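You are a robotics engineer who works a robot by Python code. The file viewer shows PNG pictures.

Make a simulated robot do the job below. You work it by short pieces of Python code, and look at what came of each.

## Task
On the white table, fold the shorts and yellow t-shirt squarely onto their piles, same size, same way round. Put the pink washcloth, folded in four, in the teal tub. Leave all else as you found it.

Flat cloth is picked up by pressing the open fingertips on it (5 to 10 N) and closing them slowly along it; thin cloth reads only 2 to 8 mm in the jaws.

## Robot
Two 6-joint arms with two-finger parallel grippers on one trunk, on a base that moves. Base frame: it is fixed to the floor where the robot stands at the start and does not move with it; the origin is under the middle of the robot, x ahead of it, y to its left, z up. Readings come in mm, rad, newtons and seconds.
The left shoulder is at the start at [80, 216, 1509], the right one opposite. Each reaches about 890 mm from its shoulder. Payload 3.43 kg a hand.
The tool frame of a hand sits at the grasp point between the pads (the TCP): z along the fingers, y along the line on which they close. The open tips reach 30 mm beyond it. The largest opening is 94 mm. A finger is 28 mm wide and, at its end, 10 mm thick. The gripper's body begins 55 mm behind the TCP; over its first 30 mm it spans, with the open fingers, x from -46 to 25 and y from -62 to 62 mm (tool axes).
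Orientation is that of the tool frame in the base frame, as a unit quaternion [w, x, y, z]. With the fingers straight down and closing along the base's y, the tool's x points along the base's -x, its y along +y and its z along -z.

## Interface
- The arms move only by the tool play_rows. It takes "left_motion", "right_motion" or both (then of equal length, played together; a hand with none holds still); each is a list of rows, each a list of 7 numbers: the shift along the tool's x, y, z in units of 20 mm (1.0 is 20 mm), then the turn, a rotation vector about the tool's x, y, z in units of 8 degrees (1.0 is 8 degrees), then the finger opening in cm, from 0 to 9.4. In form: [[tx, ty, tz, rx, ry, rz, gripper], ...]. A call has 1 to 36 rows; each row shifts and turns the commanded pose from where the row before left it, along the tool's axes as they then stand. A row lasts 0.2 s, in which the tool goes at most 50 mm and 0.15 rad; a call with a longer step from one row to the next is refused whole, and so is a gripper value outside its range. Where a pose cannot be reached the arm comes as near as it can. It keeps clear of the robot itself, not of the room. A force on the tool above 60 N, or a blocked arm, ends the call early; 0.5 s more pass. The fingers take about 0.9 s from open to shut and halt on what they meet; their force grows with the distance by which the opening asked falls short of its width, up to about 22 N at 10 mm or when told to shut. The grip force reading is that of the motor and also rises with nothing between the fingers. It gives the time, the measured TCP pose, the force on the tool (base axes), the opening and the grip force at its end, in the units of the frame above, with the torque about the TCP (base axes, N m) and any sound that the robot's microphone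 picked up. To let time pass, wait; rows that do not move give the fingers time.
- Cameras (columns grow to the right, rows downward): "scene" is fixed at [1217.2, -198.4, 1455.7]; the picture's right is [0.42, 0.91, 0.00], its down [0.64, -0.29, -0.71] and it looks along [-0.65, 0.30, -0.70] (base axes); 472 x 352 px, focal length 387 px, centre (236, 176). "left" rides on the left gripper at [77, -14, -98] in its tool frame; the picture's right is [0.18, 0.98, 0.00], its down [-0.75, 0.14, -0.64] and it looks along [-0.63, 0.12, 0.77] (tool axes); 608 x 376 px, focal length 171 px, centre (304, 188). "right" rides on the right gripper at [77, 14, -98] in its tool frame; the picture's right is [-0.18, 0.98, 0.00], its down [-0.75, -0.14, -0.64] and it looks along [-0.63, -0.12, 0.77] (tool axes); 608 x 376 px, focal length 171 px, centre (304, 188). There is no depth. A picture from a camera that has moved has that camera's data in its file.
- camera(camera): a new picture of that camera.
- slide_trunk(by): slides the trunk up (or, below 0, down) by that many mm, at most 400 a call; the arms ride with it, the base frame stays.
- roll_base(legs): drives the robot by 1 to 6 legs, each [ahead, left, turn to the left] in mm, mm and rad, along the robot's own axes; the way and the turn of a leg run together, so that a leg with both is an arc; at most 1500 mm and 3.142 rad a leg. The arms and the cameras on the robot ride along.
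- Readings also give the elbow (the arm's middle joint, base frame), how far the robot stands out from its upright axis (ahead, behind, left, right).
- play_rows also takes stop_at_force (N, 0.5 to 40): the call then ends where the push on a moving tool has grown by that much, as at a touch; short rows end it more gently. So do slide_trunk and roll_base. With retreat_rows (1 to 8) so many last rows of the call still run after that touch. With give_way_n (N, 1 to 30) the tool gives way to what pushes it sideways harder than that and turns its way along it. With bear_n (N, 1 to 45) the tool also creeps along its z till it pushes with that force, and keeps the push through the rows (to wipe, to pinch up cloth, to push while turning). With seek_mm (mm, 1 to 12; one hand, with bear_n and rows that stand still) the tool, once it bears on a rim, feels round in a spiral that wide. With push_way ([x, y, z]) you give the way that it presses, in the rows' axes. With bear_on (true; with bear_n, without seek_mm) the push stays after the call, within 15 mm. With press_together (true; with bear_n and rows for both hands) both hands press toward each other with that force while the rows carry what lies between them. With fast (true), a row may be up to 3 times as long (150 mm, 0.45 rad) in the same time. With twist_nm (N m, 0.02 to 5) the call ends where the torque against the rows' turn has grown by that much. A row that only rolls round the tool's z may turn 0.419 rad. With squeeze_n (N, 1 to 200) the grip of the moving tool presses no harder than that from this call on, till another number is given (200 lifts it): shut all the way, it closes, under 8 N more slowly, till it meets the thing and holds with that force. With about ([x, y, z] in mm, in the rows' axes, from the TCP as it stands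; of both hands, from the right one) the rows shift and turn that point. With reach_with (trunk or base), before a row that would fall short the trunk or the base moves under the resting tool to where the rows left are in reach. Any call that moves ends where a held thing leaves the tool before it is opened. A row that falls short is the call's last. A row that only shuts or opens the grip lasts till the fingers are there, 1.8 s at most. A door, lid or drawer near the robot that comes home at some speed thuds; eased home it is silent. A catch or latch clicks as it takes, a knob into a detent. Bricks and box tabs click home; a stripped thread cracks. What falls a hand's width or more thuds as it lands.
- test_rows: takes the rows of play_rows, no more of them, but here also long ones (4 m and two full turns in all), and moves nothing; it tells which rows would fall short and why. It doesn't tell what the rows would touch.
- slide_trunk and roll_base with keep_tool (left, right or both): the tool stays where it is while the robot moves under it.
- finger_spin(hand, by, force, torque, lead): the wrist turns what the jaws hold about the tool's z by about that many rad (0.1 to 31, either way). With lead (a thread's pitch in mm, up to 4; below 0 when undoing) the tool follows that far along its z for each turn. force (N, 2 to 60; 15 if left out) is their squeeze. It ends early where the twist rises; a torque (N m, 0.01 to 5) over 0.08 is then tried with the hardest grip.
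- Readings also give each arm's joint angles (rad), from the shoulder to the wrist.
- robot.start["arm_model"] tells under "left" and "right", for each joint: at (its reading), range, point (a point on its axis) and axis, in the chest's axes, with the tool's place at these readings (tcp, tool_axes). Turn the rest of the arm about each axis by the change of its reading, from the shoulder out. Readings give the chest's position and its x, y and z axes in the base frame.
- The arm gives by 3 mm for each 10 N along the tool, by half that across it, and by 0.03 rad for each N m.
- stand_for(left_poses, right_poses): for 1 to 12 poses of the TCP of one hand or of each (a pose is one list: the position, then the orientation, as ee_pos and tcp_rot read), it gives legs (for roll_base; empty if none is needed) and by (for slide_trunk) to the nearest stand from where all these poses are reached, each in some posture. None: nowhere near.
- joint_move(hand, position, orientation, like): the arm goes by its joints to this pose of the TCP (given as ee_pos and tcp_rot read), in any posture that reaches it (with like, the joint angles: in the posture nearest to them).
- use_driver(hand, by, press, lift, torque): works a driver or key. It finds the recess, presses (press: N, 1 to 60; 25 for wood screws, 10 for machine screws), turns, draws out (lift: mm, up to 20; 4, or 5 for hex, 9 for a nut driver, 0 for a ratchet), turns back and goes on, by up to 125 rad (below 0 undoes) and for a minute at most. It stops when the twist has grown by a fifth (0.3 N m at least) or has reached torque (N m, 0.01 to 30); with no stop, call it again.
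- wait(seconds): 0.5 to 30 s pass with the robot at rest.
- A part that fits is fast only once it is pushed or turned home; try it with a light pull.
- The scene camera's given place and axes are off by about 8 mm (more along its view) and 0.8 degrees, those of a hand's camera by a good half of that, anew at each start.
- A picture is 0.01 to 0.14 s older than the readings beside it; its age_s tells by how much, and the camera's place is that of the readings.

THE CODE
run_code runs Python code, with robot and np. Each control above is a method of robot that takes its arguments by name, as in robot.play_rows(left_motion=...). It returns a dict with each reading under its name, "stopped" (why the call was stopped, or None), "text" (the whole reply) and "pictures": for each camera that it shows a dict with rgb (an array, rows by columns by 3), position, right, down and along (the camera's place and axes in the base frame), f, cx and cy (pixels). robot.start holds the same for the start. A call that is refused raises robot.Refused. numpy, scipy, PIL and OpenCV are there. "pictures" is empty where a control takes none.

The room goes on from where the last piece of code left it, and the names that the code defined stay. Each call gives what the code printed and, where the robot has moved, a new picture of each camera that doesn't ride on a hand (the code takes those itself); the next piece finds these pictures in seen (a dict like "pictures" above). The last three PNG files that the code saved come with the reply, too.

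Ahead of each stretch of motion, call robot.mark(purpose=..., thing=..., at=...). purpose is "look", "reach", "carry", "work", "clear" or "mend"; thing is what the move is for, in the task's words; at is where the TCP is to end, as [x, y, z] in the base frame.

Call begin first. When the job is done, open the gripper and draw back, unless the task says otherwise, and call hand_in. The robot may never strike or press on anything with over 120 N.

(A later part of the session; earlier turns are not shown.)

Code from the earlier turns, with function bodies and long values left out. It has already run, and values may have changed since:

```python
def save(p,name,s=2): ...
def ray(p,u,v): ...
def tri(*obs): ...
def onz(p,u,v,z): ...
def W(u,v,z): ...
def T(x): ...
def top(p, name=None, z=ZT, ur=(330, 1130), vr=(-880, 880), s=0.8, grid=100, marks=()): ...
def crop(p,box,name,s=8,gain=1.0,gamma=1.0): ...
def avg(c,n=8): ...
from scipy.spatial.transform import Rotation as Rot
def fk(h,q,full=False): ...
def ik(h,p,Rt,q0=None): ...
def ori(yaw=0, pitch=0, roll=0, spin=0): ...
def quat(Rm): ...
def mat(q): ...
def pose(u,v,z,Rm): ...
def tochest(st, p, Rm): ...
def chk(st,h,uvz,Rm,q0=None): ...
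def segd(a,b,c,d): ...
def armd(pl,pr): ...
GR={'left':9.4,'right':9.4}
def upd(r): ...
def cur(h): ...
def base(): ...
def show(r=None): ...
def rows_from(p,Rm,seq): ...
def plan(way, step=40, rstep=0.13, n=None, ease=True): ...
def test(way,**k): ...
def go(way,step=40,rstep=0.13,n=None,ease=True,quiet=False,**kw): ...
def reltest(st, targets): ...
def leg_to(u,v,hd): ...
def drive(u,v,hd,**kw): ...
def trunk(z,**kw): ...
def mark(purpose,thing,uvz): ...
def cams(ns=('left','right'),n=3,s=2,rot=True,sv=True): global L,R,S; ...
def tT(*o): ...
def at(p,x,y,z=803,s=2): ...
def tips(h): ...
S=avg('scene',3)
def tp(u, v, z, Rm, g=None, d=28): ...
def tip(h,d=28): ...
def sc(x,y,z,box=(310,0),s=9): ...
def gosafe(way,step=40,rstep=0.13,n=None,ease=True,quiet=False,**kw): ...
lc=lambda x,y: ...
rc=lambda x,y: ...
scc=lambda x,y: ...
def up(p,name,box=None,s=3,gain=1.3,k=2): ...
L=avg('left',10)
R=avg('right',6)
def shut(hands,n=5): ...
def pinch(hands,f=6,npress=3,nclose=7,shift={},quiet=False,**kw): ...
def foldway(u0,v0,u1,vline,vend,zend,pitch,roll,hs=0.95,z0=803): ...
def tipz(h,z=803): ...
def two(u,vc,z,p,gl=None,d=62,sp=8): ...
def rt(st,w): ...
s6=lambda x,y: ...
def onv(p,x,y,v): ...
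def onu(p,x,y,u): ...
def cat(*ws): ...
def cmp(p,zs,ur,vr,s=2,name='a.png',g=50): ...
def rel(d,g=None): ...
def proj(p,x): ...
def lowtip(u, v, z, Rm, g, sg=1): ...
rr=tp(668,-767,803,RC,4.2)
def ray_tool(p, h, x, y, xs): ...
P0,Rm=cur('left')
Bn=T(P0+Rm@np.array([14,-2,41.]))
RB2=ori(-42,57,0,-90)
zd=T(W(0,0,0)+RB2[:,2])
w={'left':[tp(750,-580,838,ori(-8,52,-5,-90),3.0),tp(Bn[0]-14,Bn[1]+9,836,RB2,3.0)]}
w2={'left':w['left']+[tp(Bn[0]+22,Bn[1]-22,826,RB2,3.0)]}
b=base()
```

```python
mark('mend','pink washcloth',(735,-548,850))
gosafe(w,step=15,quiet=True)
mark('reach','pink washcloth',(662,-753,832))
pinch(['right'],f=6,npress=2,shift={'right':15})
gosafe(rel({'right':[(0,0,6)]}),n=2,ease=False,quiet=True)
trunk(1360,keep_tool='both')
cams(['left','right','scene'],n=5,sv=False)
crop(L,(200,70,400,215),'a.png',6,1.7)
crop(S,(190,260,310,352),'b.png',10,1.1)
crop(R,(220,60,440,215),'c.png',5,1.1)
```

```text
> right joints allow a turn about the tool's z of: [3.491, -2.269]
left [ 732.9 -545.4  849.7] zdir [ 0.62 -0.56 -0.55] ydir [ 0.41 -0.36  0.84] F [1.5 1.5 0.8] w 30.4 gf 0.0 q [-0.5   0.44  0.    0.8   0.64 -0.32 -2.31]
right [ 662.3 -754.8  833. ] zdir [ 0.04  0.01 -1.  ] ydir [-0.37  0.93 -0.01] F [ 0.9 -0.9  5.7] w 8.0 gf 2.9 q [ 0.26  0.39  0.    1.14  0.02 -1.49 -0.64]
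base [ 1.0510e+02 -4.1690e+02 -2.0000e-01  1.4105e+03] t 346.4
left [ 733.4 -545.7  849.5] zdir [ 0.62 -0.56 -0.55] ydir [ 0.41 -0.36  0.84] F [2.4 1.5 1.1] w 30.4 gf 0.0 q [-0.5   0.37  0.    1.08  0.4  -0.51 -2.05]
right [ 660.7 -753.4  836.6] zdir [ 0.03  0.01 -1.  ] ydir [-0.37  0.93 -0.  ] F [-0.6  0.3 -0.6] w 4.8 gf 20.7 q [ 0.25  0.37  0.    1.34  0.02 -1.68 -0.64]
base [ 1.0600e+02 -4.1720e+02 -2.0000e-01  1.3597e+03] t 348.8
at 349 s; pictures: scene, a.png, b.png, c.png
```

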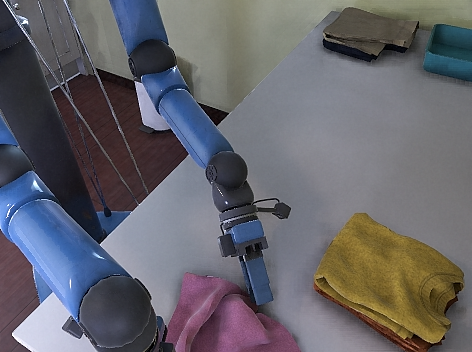

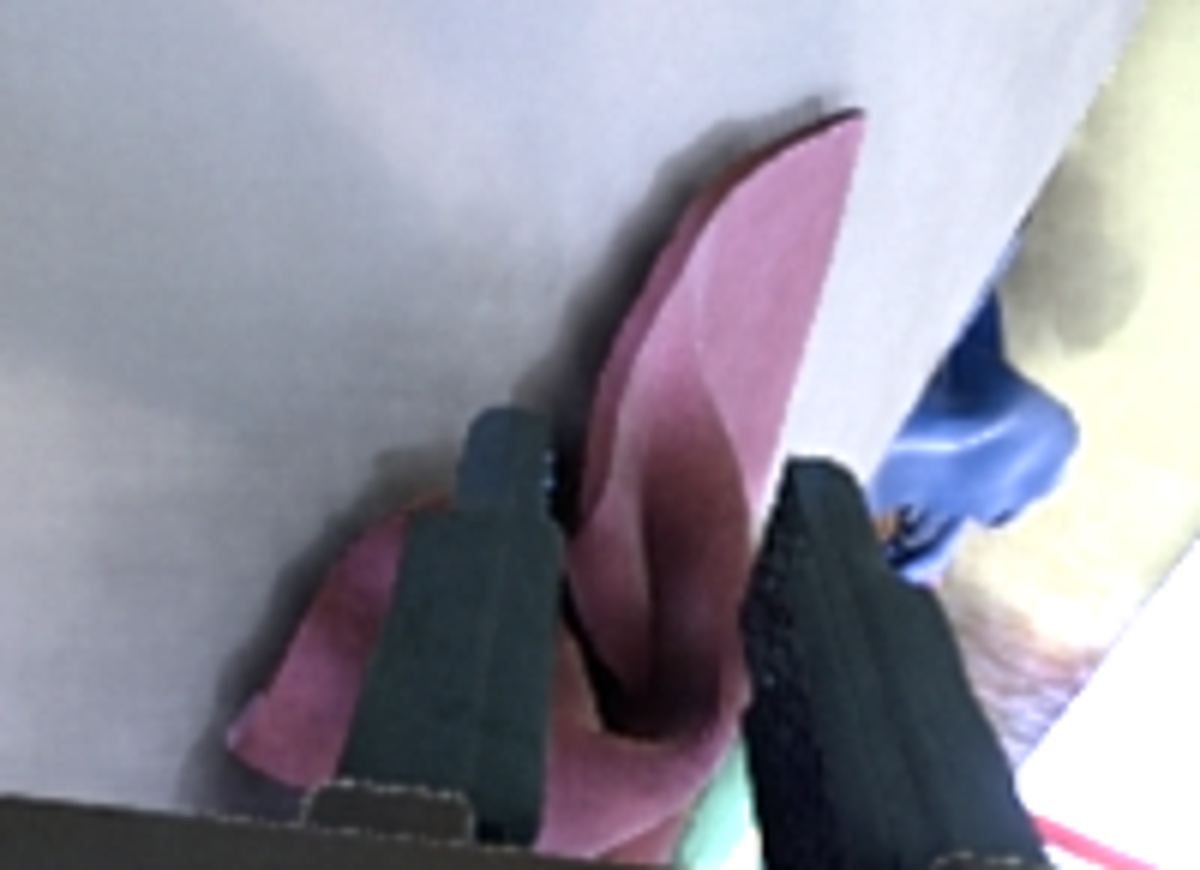

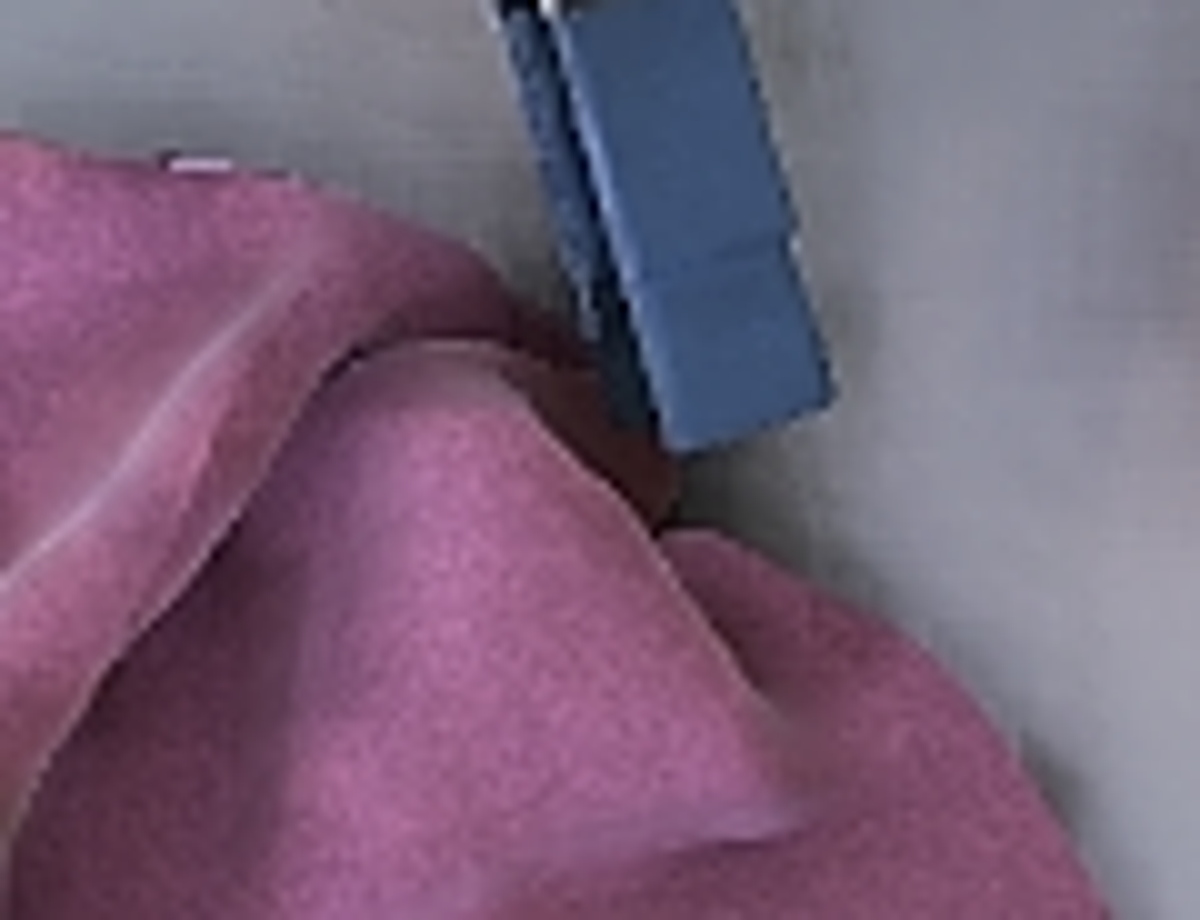

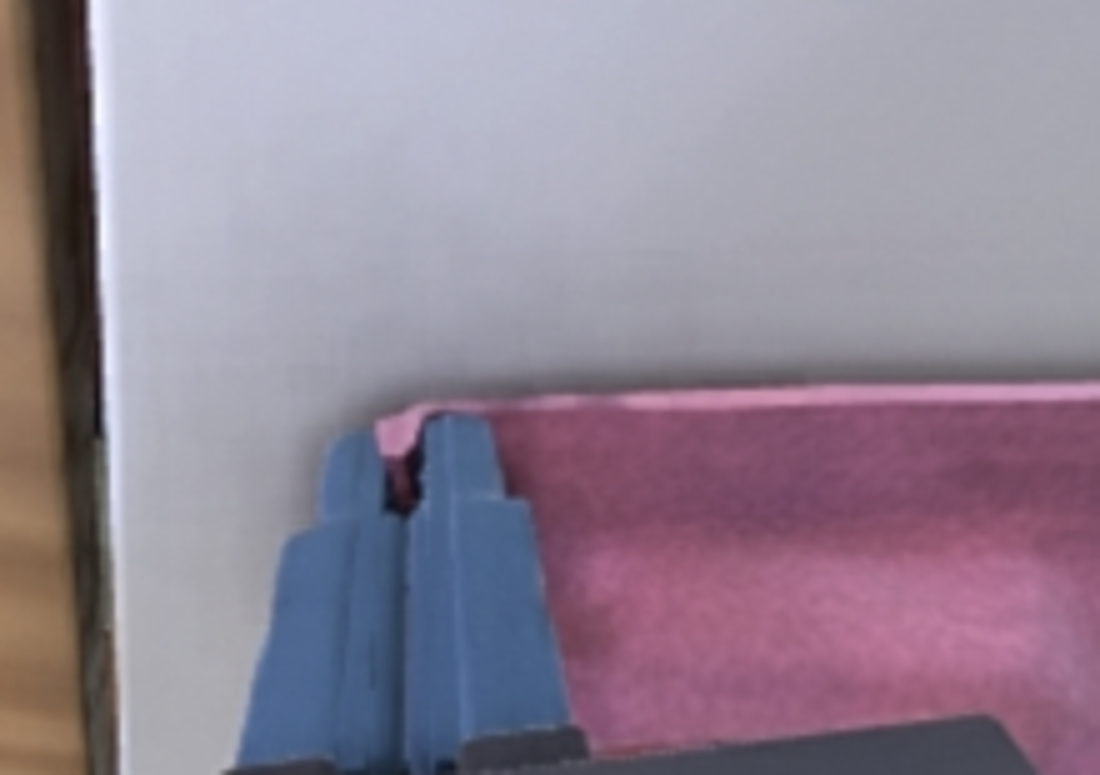

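```python
for z in (802,808,815): print(at(L,2*(200+863/6),2*(70+112/6),z))
cmp([L,S],[803,803],(560,920),(-820,-480),s=2,name='a.png')
cams(['left'],n=3)
```

```text
[ 876.4 -614.   802. ]
[ 865.7 -601.4  808. ]
[ 853.1 -586.6  815. ]
at 349 s; pictures: a.png, left.png
```

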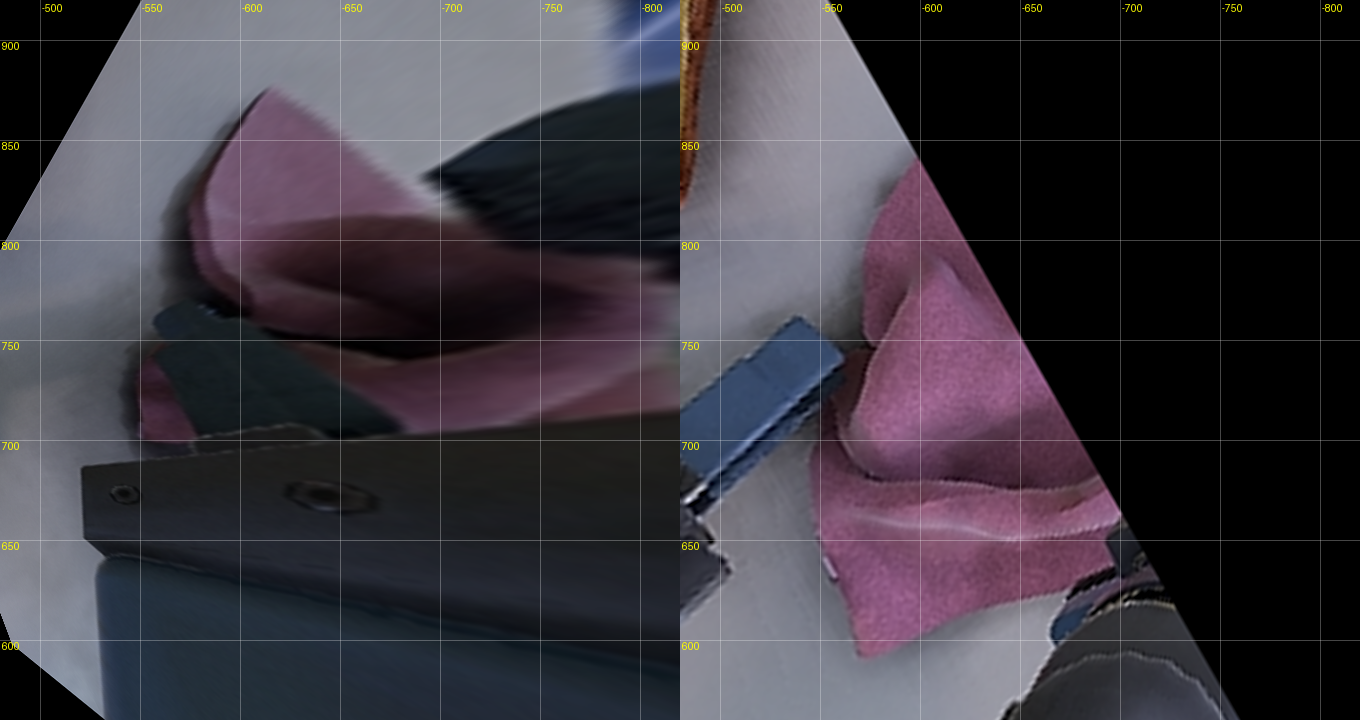

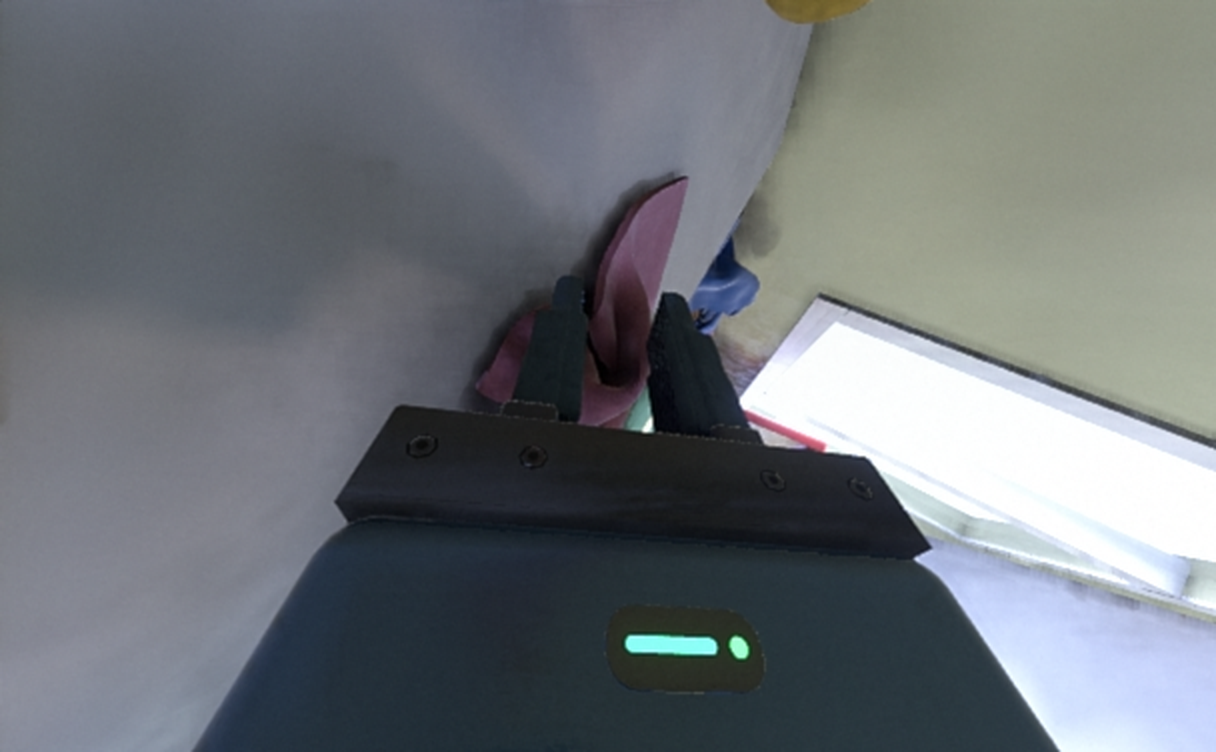

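```python
RB3=ori(-39,8,0,-90)
rc=(tuple(T(cur('right')[0])),cur('right')[1],None)
ww={'left':[tp(770,-550,880,ori(-40,45,0,-90),4.2),tp(850,-612,850,RB3,4.2),tp(853,-615,802,RB3,4.2)],'right':[rc]*3}
lift={'left':[tp(800,-590,950,ori(-25,30,0,-90)),tp(740,-470,1050,ori(-15,50,0,-90)),tp(720,-420,1150,ori(-15,55,0,-90))],'right':[tp(660,-750,950,ori(0,25,0,40)),tp(660,-700,1050,ori(-15,50,0,80)),tp(655,-660,1150,ori(-15,55,0,90))]}
for st in [(200,-417,-30,1360),(190,-417,-25,1360),(200,-417,-20,1360),(180,-417,-25,1360)]:
    print(st,rt(st,ww),'|',rt(st,cat(ww,lift)))
```

```text
(200, -417, -30, 1360) every row is in reach | left hand would fall short: row 6 (row 6: joint 3 at its end (1 is at the shoulder); short by 85.0 mm and 0.052 rad; no clear posture reaches the last pose from
(190, -417, -25, 1360) every row is in reach | left hand would fall short: row 6 (row 6: joint 3 at its end (1 is at the shoulder); short by 54.0 mm and 0.052 rad; the last pose is in reach with the trunk mo
(200, -417, -20, 1360) every row is in reach | left hand would fall short: row 6 (row 6: joint 3 at its end (1 is at the shoulder); short by 39.0 mm and 0.035 rad; the last pose is in reach with the trunk mo
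(180, -417, -25, 1360) every row is in reach | left hand would fall short: row 6 (row 6: joint 3 at its end (1 is at the shoulder); short by 44.0 mm and 0.035 rad; the last pose is in reach with the trunk mo
at 349 s; pictures: scene
```

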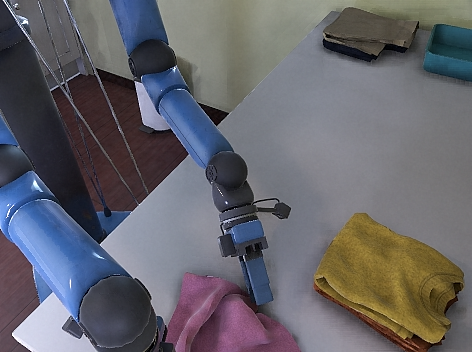

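```python
mark('reach','pink washcloth',(850,-612,870))
drive(190,-417,-22,keep_tool='both')
gosafe({'left':[tp(775,-555,875,ori(-40,42,0,-90),4.0),tp(846,-610,845,RB3,4.2)]},step=28)
Lq=L
cams(['left','right','scene'],n=4)
```

```text
left [ 733.1 -541.3  849.8] zdir [ 0.63 -0.55 -0.55] ydir [ 0.41 -0.37  0.84] F [-1.1  0.9 -1.6] w 30.8 gf 0.0 q [-0.23 -0.1   0.    1.68  0.17 -0.6  -1.78]
right [ 662.1 -749.8  836.4] zdir [ 0.03  0.   -1.  ] ydir [-0.38  0.92 -0.01] F [-0.3 -0.4  0.6] w 4.8 gf 20.3 q [-0.16  0.36  0.    1.34  0.01 -1.68 -0.61]
base [ 188.8 -416.4  -21.6 1360.2] t 352.5
  > left joints allow a turn about the tool's z of: [1.222, -4.538]
left [ 842.8 -607.3  872.6] zdir [ 0.11 -0.09 -0.99] ydir [ 0.77 -0.63  0.14] F [0.8 0.4 1.5] w 42.8 gf 0.0 q [-0.25  0.74  0.    0.82  0.01 -1.42 -1.63]
right [ 662.2 -749.9  836.3] zdir [ 0.03  0.   -1.  ] ydir [-0.38  0.93 -0.01] F [-0.4 -0.3  0.5] w 4.8 gf 21.1 q [-0.16  0.36  0.    1.34  0.01 -1.68 -0.61]
base [ 188.9 -416.5  -21.6 1360.2] t 354.9
at 355 s; pictures: scene, left.png, right.png, scene.png
```

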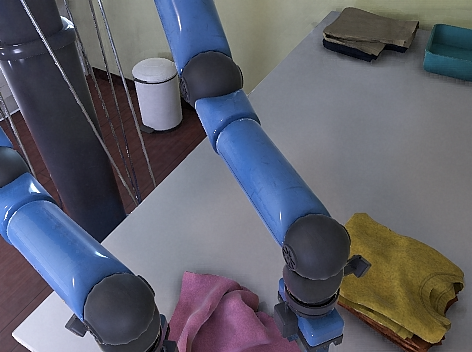

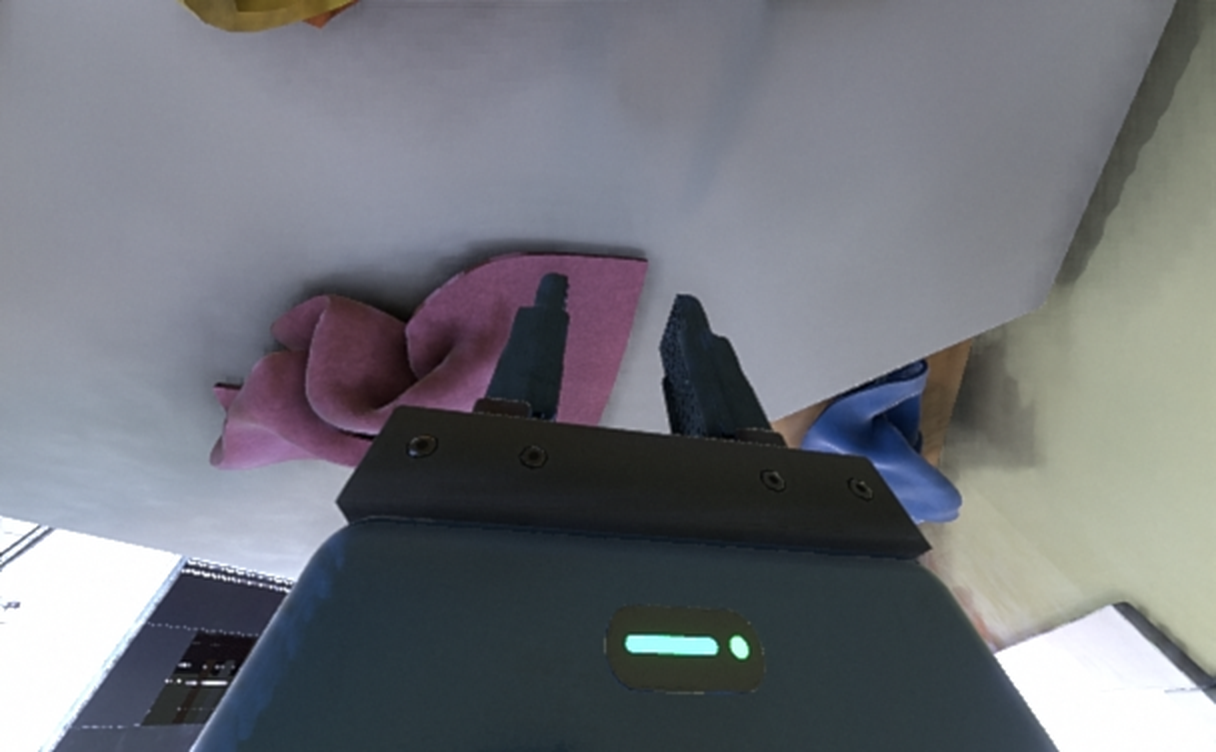

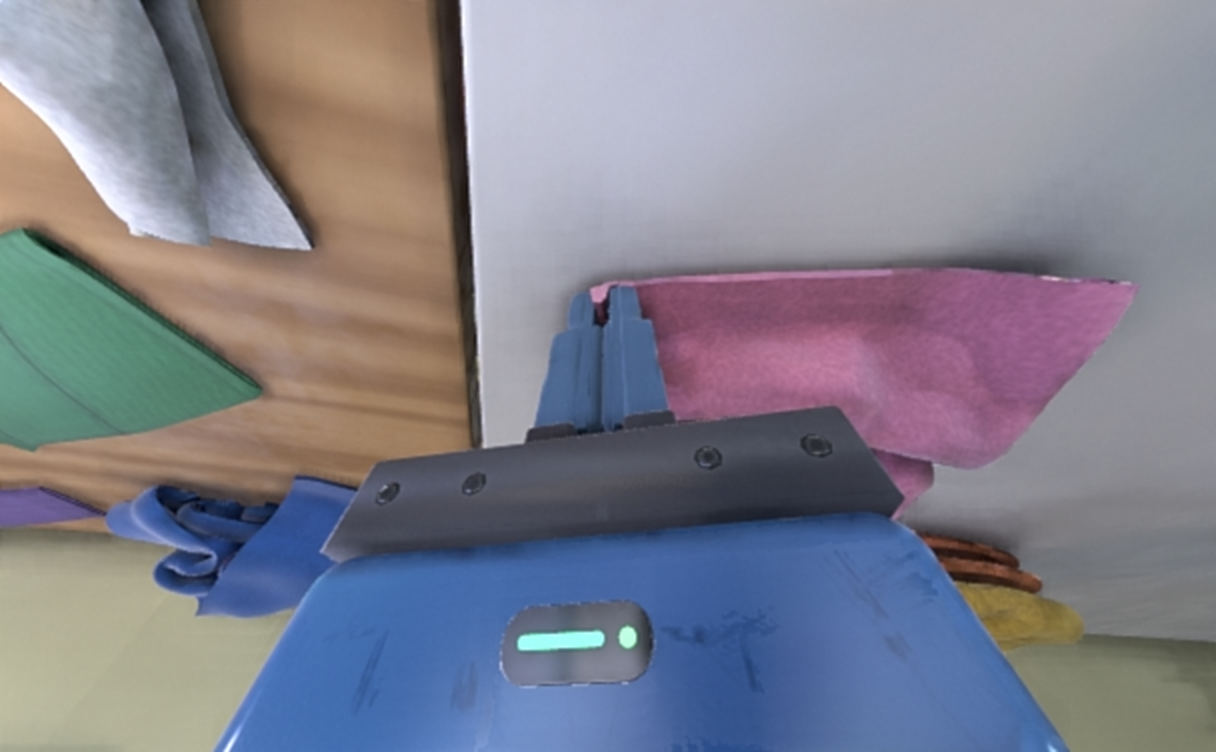

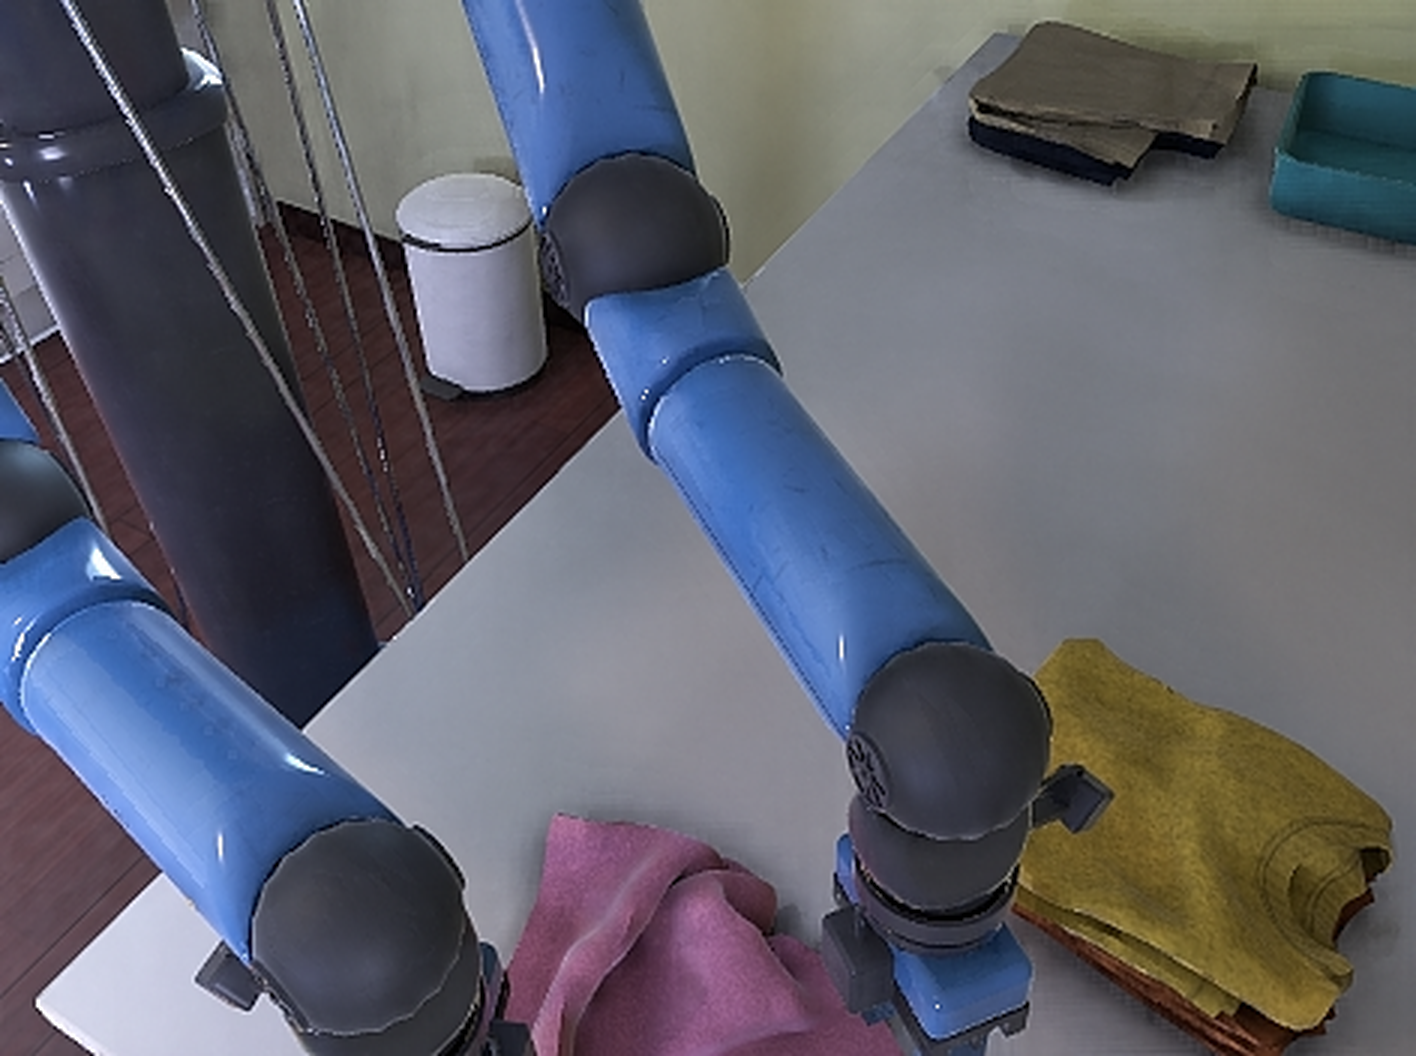

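```python
Bc=at(L,647,261,804);E2=at(L,601,425,804);print(Bc,E2,at(L,520,254,804),tT((L,647/2,261/2),(Lq,200+863/6,70+114/6)))
e=(E2-Bc)[:2];e/=np.linalg.norm(e);n_=np.array([-e[1],e[0]]);hd=np.degrees(np.arctan2(n_[1],n_[0]));print(e,n_,hd)
c=Bc[:2]+18*e-13*n_;print(c)
RB3=ori(hd,2,0,-90)
gosafe({'left':[tp(c[0],c[1],808,RB3,4.2)]},step=15,quiet=True)
cams(['left'],n=3,sv=False);crop(L,(200,70,400,215),'a.png',5,1.7)
```

```text
[ 874.4 -612.   804. ] [ 794.7 -706.8  804. ] [ 823.7 -576.6  804. ] (array([ 874.5, -612.4,  803.1]), [0.1, 0.1])
[-0.64351394 -0.76543439] [ 0.76543439 -0.64351394] -40.054346820281964
[ 852.866102   -617.41213792]
Traceback (most recent call last):
  File "code128", line 5, in <module>
    gosafe({'left':[tp(c[0],c[1],808,RB3,4.2)]},step=15,quiet=True)
    ~~~~~~^^^^^^^^^^^^^^^^^^^^^^^^^^^^^^^^^^^^^^^^^^^^^^^^^^^^^^^^^
  File "code36", line 8, in gosafe
    if 'every row is in reach' not in t: raise RuntimeError('NOT PLAYED: '+t)
                                         ^^^^^^^^^^^^^^^^^^^^^^^^^^^^^^^^^^^^
RuntimeError: NOT PLAYED: left hand would fall short: row 4, 5 (row 4: the arm is stretched; short by 9.0 mm and 0.017 rad; the last pose is in reach with the trunk moved by -50.0 mm; with reach_with the robot looks for a place from which the rows are in reach)
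at 355 s; pictures: scene
```

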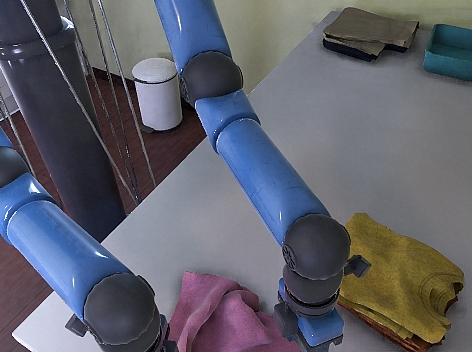

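```python
RB3=ori(hd,1,0,-90)
gosafe({'left':[tp(c[0],c[1],851,RB3,4.2)]},step=15,quiet=True)
trunk(1318,keep_tool='right')
print(tip('left'),tip('right'))
cams(['left'],n=3,sv=False);crop(L,(200,70,400,215),'a.png',5,1.7)
```

```text
left [ 851.6 -616.4  837.3] zdir [ 0.01 -0.02 -1.  ] ydir [ 0.76 -0.64  0.02] F [-1.2  1.1  0.4] w 42.8 gf 0.0 q [-0.25  1.11  0.    0.1   0.01 -1.18 -1.64]
right [ 662.9 -750.2  836.8] zdir [ 0.03  0.   -1.  ] ydir [-0.38  0.93 -0.01] F [-0.1  0.1 -0.2] w 4.8 gf 20.5 q [-0.16  0.38  0.    1.46  0.01 -1.81 -0.6 ]
base [ 189.4 -416.8  -21.6 1317.5] t 357.6
[ 852.  -616.9  809.3] [ 663.8 -750.1  808.8]
at 358 s; pictures: scene, a.png
```

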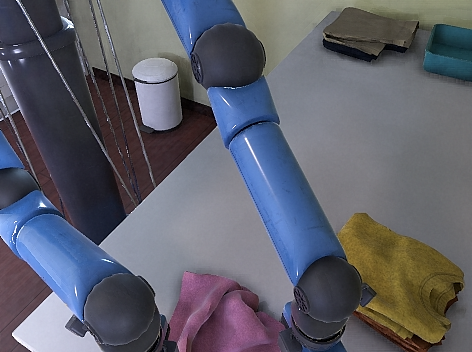

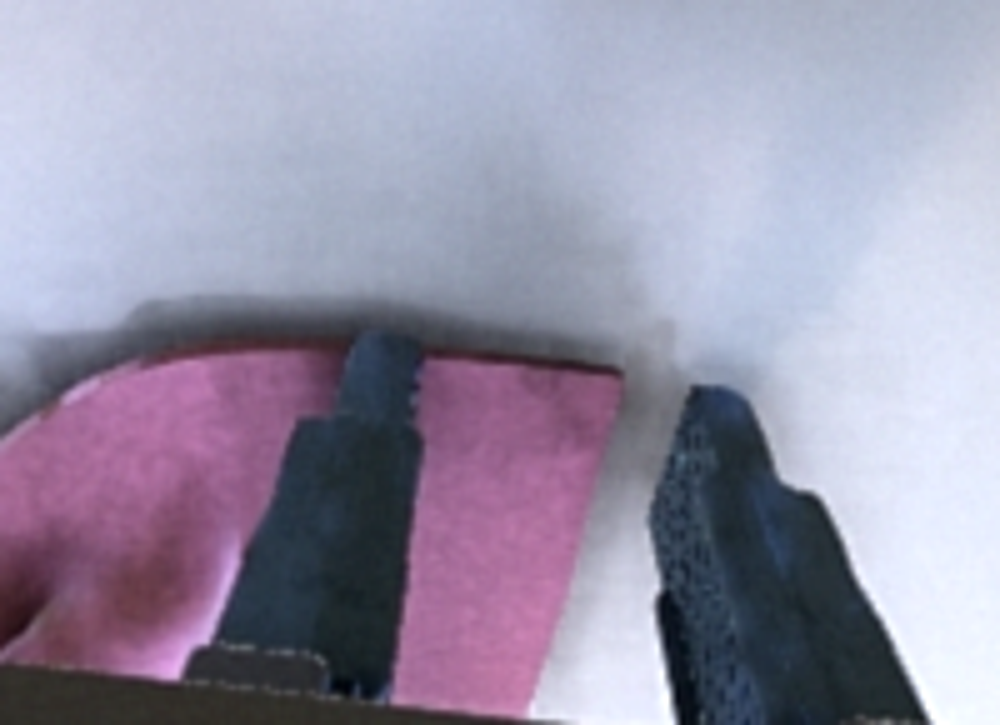

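```python
trunk(1297,keep_tool='both')
pinch(['left'],f=6,npress=3,shift={'left':-15})
cams(['left'],n=3,sv=False);crop(L,(200,70,400,215),'a.png',5,1.7)
```

```text
> left hand out of reach, approached as far as the arm can: row 1
left [ 852.  -616.7  836.6] zdir [ 0.01 -0.02 -1.  ] ydir [ 0.76 -0.64  0.02] F [-0.5  1.  -0.1] w 42.8 gf 0.0 q [-0.25  1.15  0.    0.04  0.01 -1.16 -1.64]
right [ 662.6 -750.1  836.5] zdir [ 0.03  0.   -1.  ] ydir [-0.38  0.93 -0.01] F [-0.1 -1.8 -0.4] w 4.8 gf 21.3 q [-0.16  0.38  0.    1.48  0.01 -1.83 -0.6 ]
base [ 189.3 -416.8  -21.6 1311.2] t 358.6
  > left hand out of reach, approached as far as the arm can: row 6 (row 6: joint 3 at its end (1 is at the shoulder); short by 1.0 mm and 0.0 rad)
  > left joints allow a turn about the tool's z of: [1.222, -4.538]
left [ 849.6 -615.3  832.4] zdir [ 0.01 -0.01 -1.  ] ydir [ 0.76 -0.64  0.01] F [ 1.6 -2.1  6.3] w 24.0 gf 0.1 q [-0.25  1.13  0.    0.07  0.   -1.18 -1.64]
right [ 662.1 -750.   836.4] zdir [ 0.03  0.   -1.  ] ydir [-0.38  0.93 -0.01] F [-0.  -1.6 -0.7] w 4.8 gf 20.5 q [-0.16  0.38  0.    1.48  0.01 -1.82 -0.6 ]
base [ 188.7 -416.5  -21.6 1311.2] t 360.1
at 360 s; pictures: scene, a.png
```

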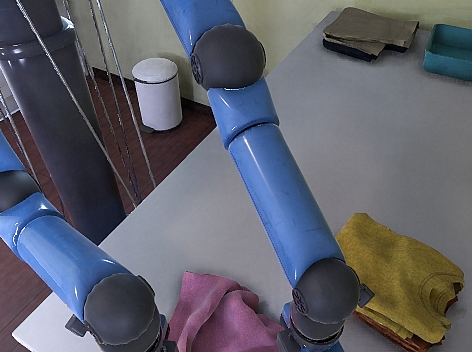

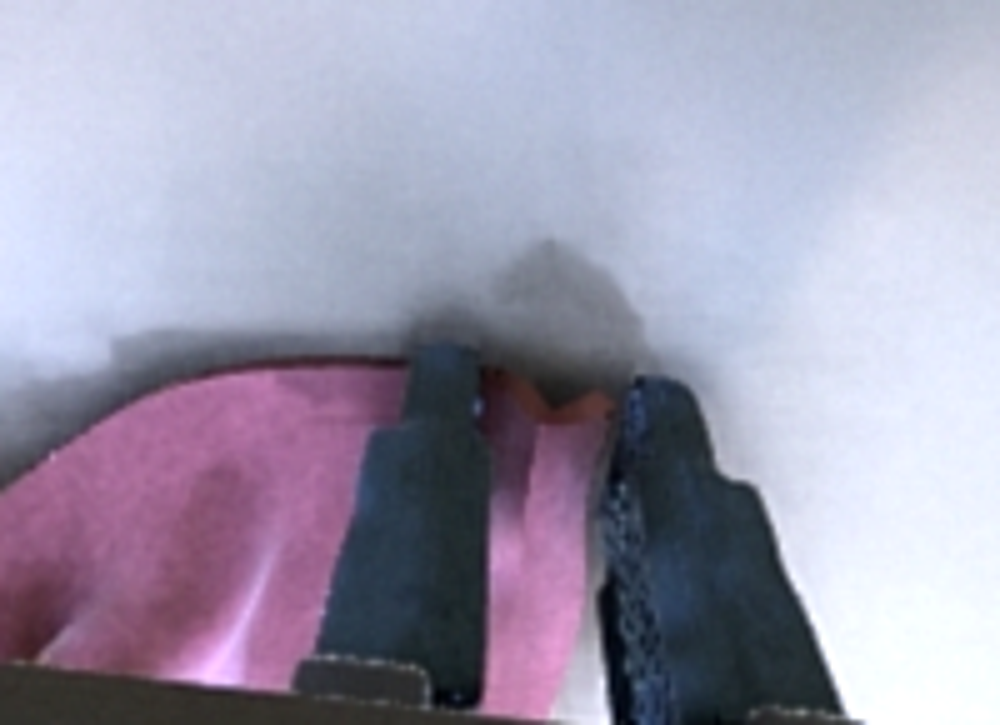

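```python
GR['left']=2.4
r=pinch(['left'],f=6,npress=0,nclose=4,shift={'left':-10})
cams(['left'],n=3,sv=False);crop(L,(200,70,400,215),'a.png',5,1.7)
```

```text
> left hand out of reach, approached as far as the arm can: row 1 (row 1: joint 3 at its end (1 is at the shoulder); short by 1.0 mm and 0.0 rad)
  > left joints allow a turn about the tool's z of: [1.222, -4.538]
left [ 848.9 -614.4  832.1] zdir [ 0.01 -0.01 -1.  ] ydir [ 0.76 -0.64  0.01] F [ 0.7 -0.6  7.7] w 18.4 gf 0.7 q [-0.25  1.13  0.    0.06  0.01 -1.18 -1.64]
right [ 661.8 -749.9  836.7] zdir [ 0.03  0.   -1.  ] ydir [-0.38  0.93 -0.01] F [-0.  -1.9 -0.8] w 4.8 gf 21.3 q [-0.16  0.38  0.    1.48  0.01 -1.82 -0.6 ]
base [ 188.  -416.4  -21.6 1311.3] t 360.9
at 361 s; pictures: scene, a.png
```

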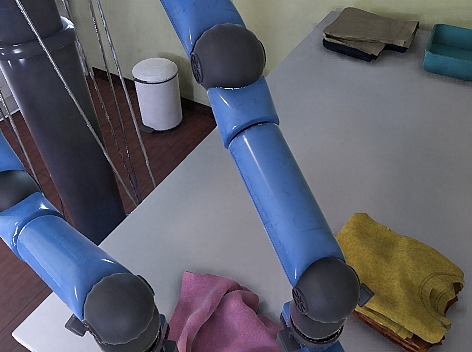

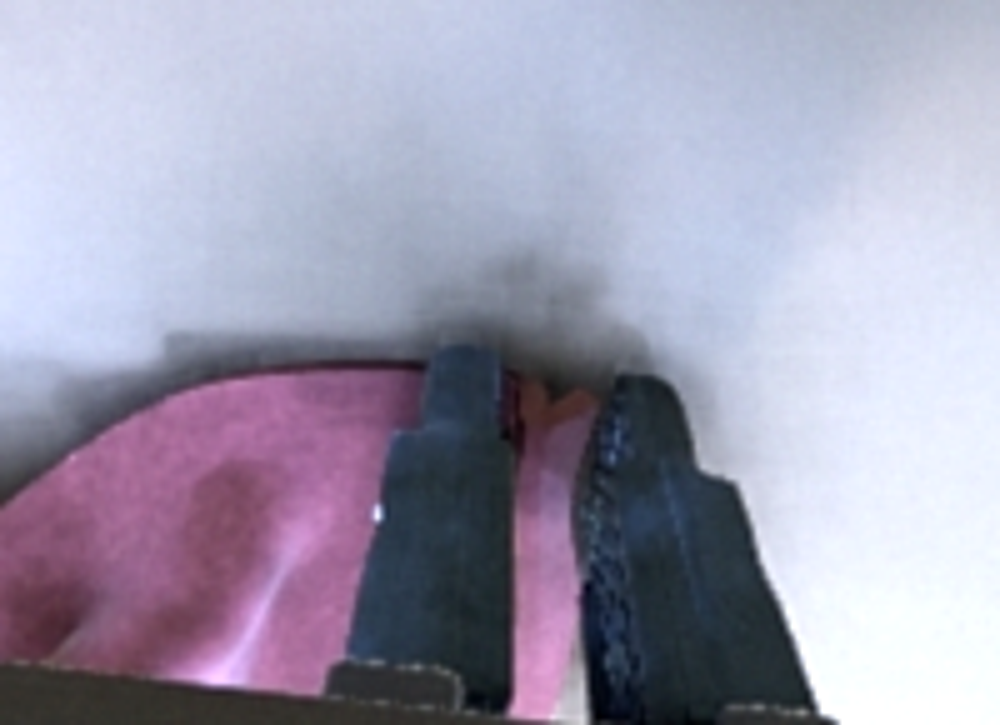

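```python
r=upd(robot.play_rows(left_motion=[[0,0,0,0,0,0,1.0],[0,0,0,0,0,0,0.0],[0,0,0,0,0,0,0.0]]));GR['left']=0;show(r)
cams(['left'],n=3,sv=False);crop(L,(200,70,400,215),'a.png',5,1.7)
```

```text
> left joints allow a turn about the tool's z of: [1.222, -4.538]
left [ 849.2 -614.4  832.2] zdir [ 0.01 -0.01 -1.  ] ydir [ 0.76 -0.64  0.01] F [0.5 0.  6. ] w 4.4 gf 22.8 q [-0.25  1.13  0.    0.06  0.   -1.18 -1.64]
right [ 662.  -750.   836.7] zdir [ 0.03  0.   -1.  ] ydir [-0.38  0.93 -0.01] F [ 0.2 -1.8 -0.5] w 4.8 gf 21.4 q [-0.16  0.38  0.    1.48  0.01 -1.82 -0.6 ]
base [ 188.4 -416.4  -21.6 1311.2] t 362.6
at 363 s; pictures: scene, a.png
```

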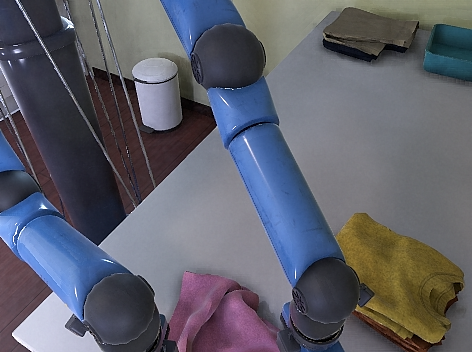

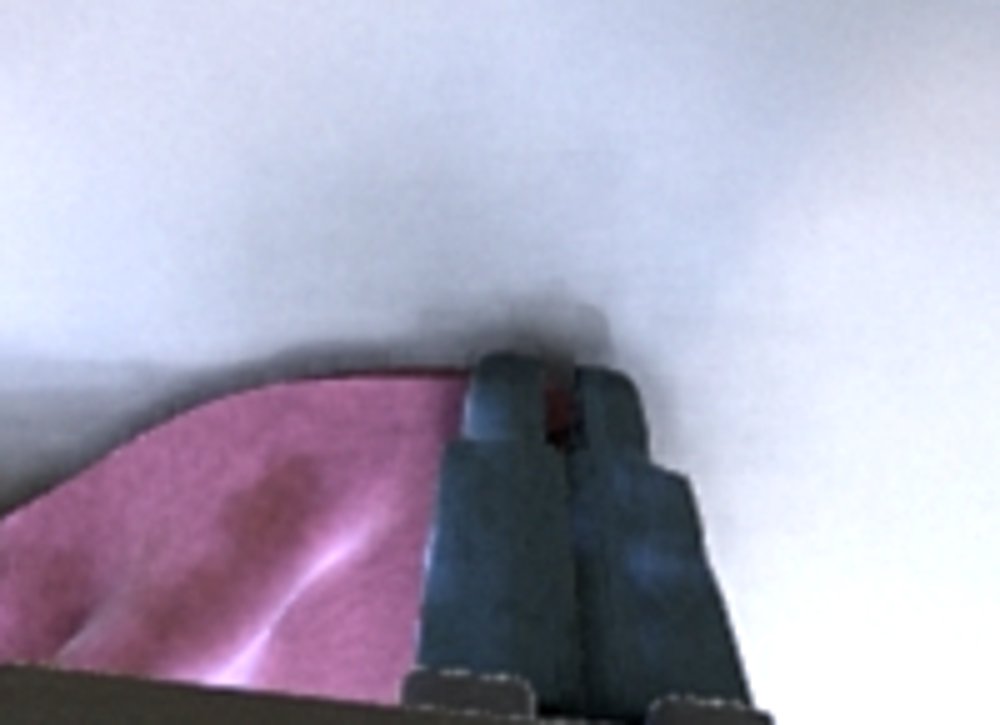

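```python
def hang(u,v,z,pitch,d,hd=0,g=None,sp=0):
    l=np.array([-np.sin(np.radians(hd)),np.cos(np.radians(hd))])
    return {'left':[tp(u+d*l[0],v+d*l[1],z,ori(hd,pitch,-sp,-90),g)],'right':[tp(u-d*l[0],v-d*l[1],z,ori(hd,pitch,sp,90),g)]}
mark('work','pink washcloth',(700,-620,1150))
trunk(1500)
wy=cat({'left':[tp(800,-560,1060,ori(-32,22,0,-90))],'right':[tp(668,-752,1060,ori(-10,22,0,58))]},hang(712,-624,1135,45,118,-22))
print(robot.test_rows(**plan(wy,step=30))['text'][:400])
```

```text
left [ 849.  -614.3 1016.5] zdir [ 0.01 -0.01 -1.  ] ydir [ 0.76 -0.64  0.01] F [ 1.3 -0.4 -1. ] w 4.4 gf 21.7 q [-0.25  1.14  0.    0.04  0.   -1.16 -1.64]
right [ 662.9 -750.3 1024.2] zdir [ 0.03  0.   -1.  ] ydir [-0.38  0.93 -0.01] F [ 0.4  0.4 -1.1] w 4.8 gf 20.6 q [-0.16  0.38  0.    1.48  0.01 -1.83 -0.6 ]
base [ 189.8 -417.   -21.6 1497.8] t 365.3
left hand would fall short: row 1, 2, 3, 4, 5, 6, 7, 8, 9, 10, 11 (row 1: joint 3 at its end (1 is at the shoulder); short by 10.0 mm and 0.035 rad; another posture of the arm reaches the last pose; with reach_with the robot looks for a place from which the rows are in reach)
at 366 s; pictures: scene
```

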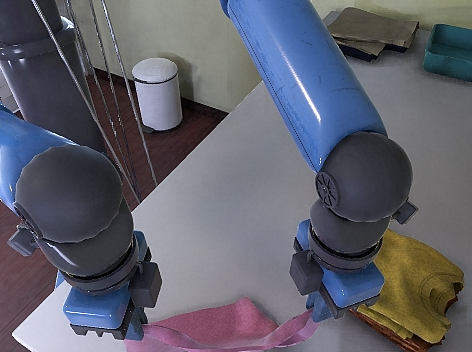

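```python
p_,R_,_=tp(818,-596,1005,ori(-36,10,0,-90))
q=Rot.from_matrix(R_).as_quat();q=[q[3],q[0],q[1],q[2]]
r=upd(robot.joint_move(hand='left',position=[float(x) for x in W(*p_)],orientation=[float(x) for x in q],like=[-0.25,0.65,0,1.1,0,-1.5,-1.6]));show(r)
wy=cat({'left':[tp(790,-555,1065,ori(-30,26,0,-90))],'right':[tp(668,-750,1060,ori(-10,22,0,58))]},hang(712,-624,1135,45,118,-22))
gosafe(wy,step=30)
cams(['left','right','scene'])
```

```text
left [ 814.5 -593.2 1032.6] zdir [ 0.14 -0.1  -0.99] ydir [ 0.8  -0.58  0.17] F [-0.3 -0.   1.2] w 4.4 gf 22.0 q [-0.26  0.58  0.    1.16 -0.   -1.57 -1.56]
right [ 662.7 -750.2 1024.8] zdir [ 0.03  0.   -1.  ] ydir [-0.38  0.93 -0.01] F [ 0.4  0.9 -1.1] w 4.8 gf 21.3 q [-0.16  0.38  0.    1.48  0.01 -1.83 -0.6 ]
base [ 189.4 -416.8  -21.6 1499.1] t 369.0
  > left joints allow a turn about the tool's z of: [1.571, -4.363]
  > right joints allow a turn about the tool's z of: [4.189, -1.571]
left [ 737.  -506.3 1154.7] zdir [ 0.66 -0.27 -0.7 ] ydir [ 0.65 -0.26  0.71] F [-1.1  0.8 -1.2] w 4.4 gf 21.8 q [-0.3   0.05  0.    2.16 -0.2  -1.44 -1.34]
right [ 648.9 -725.8 1155. ] zdir [ 0.66 -0.27 -0.7 ] ydir [-0.65  0.26 -0.71] F [-0.1 -1.5 -1.2] w 4.4 gf 20.4 q [-0.3   0.05  0.    2.17 -0.22 -1.45 -1.32]
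base [ 189.3 -416.6  -21.6 1499.1] t 371.8
at 373 s; pictures: scene, left.png, right.png, scene.png
```

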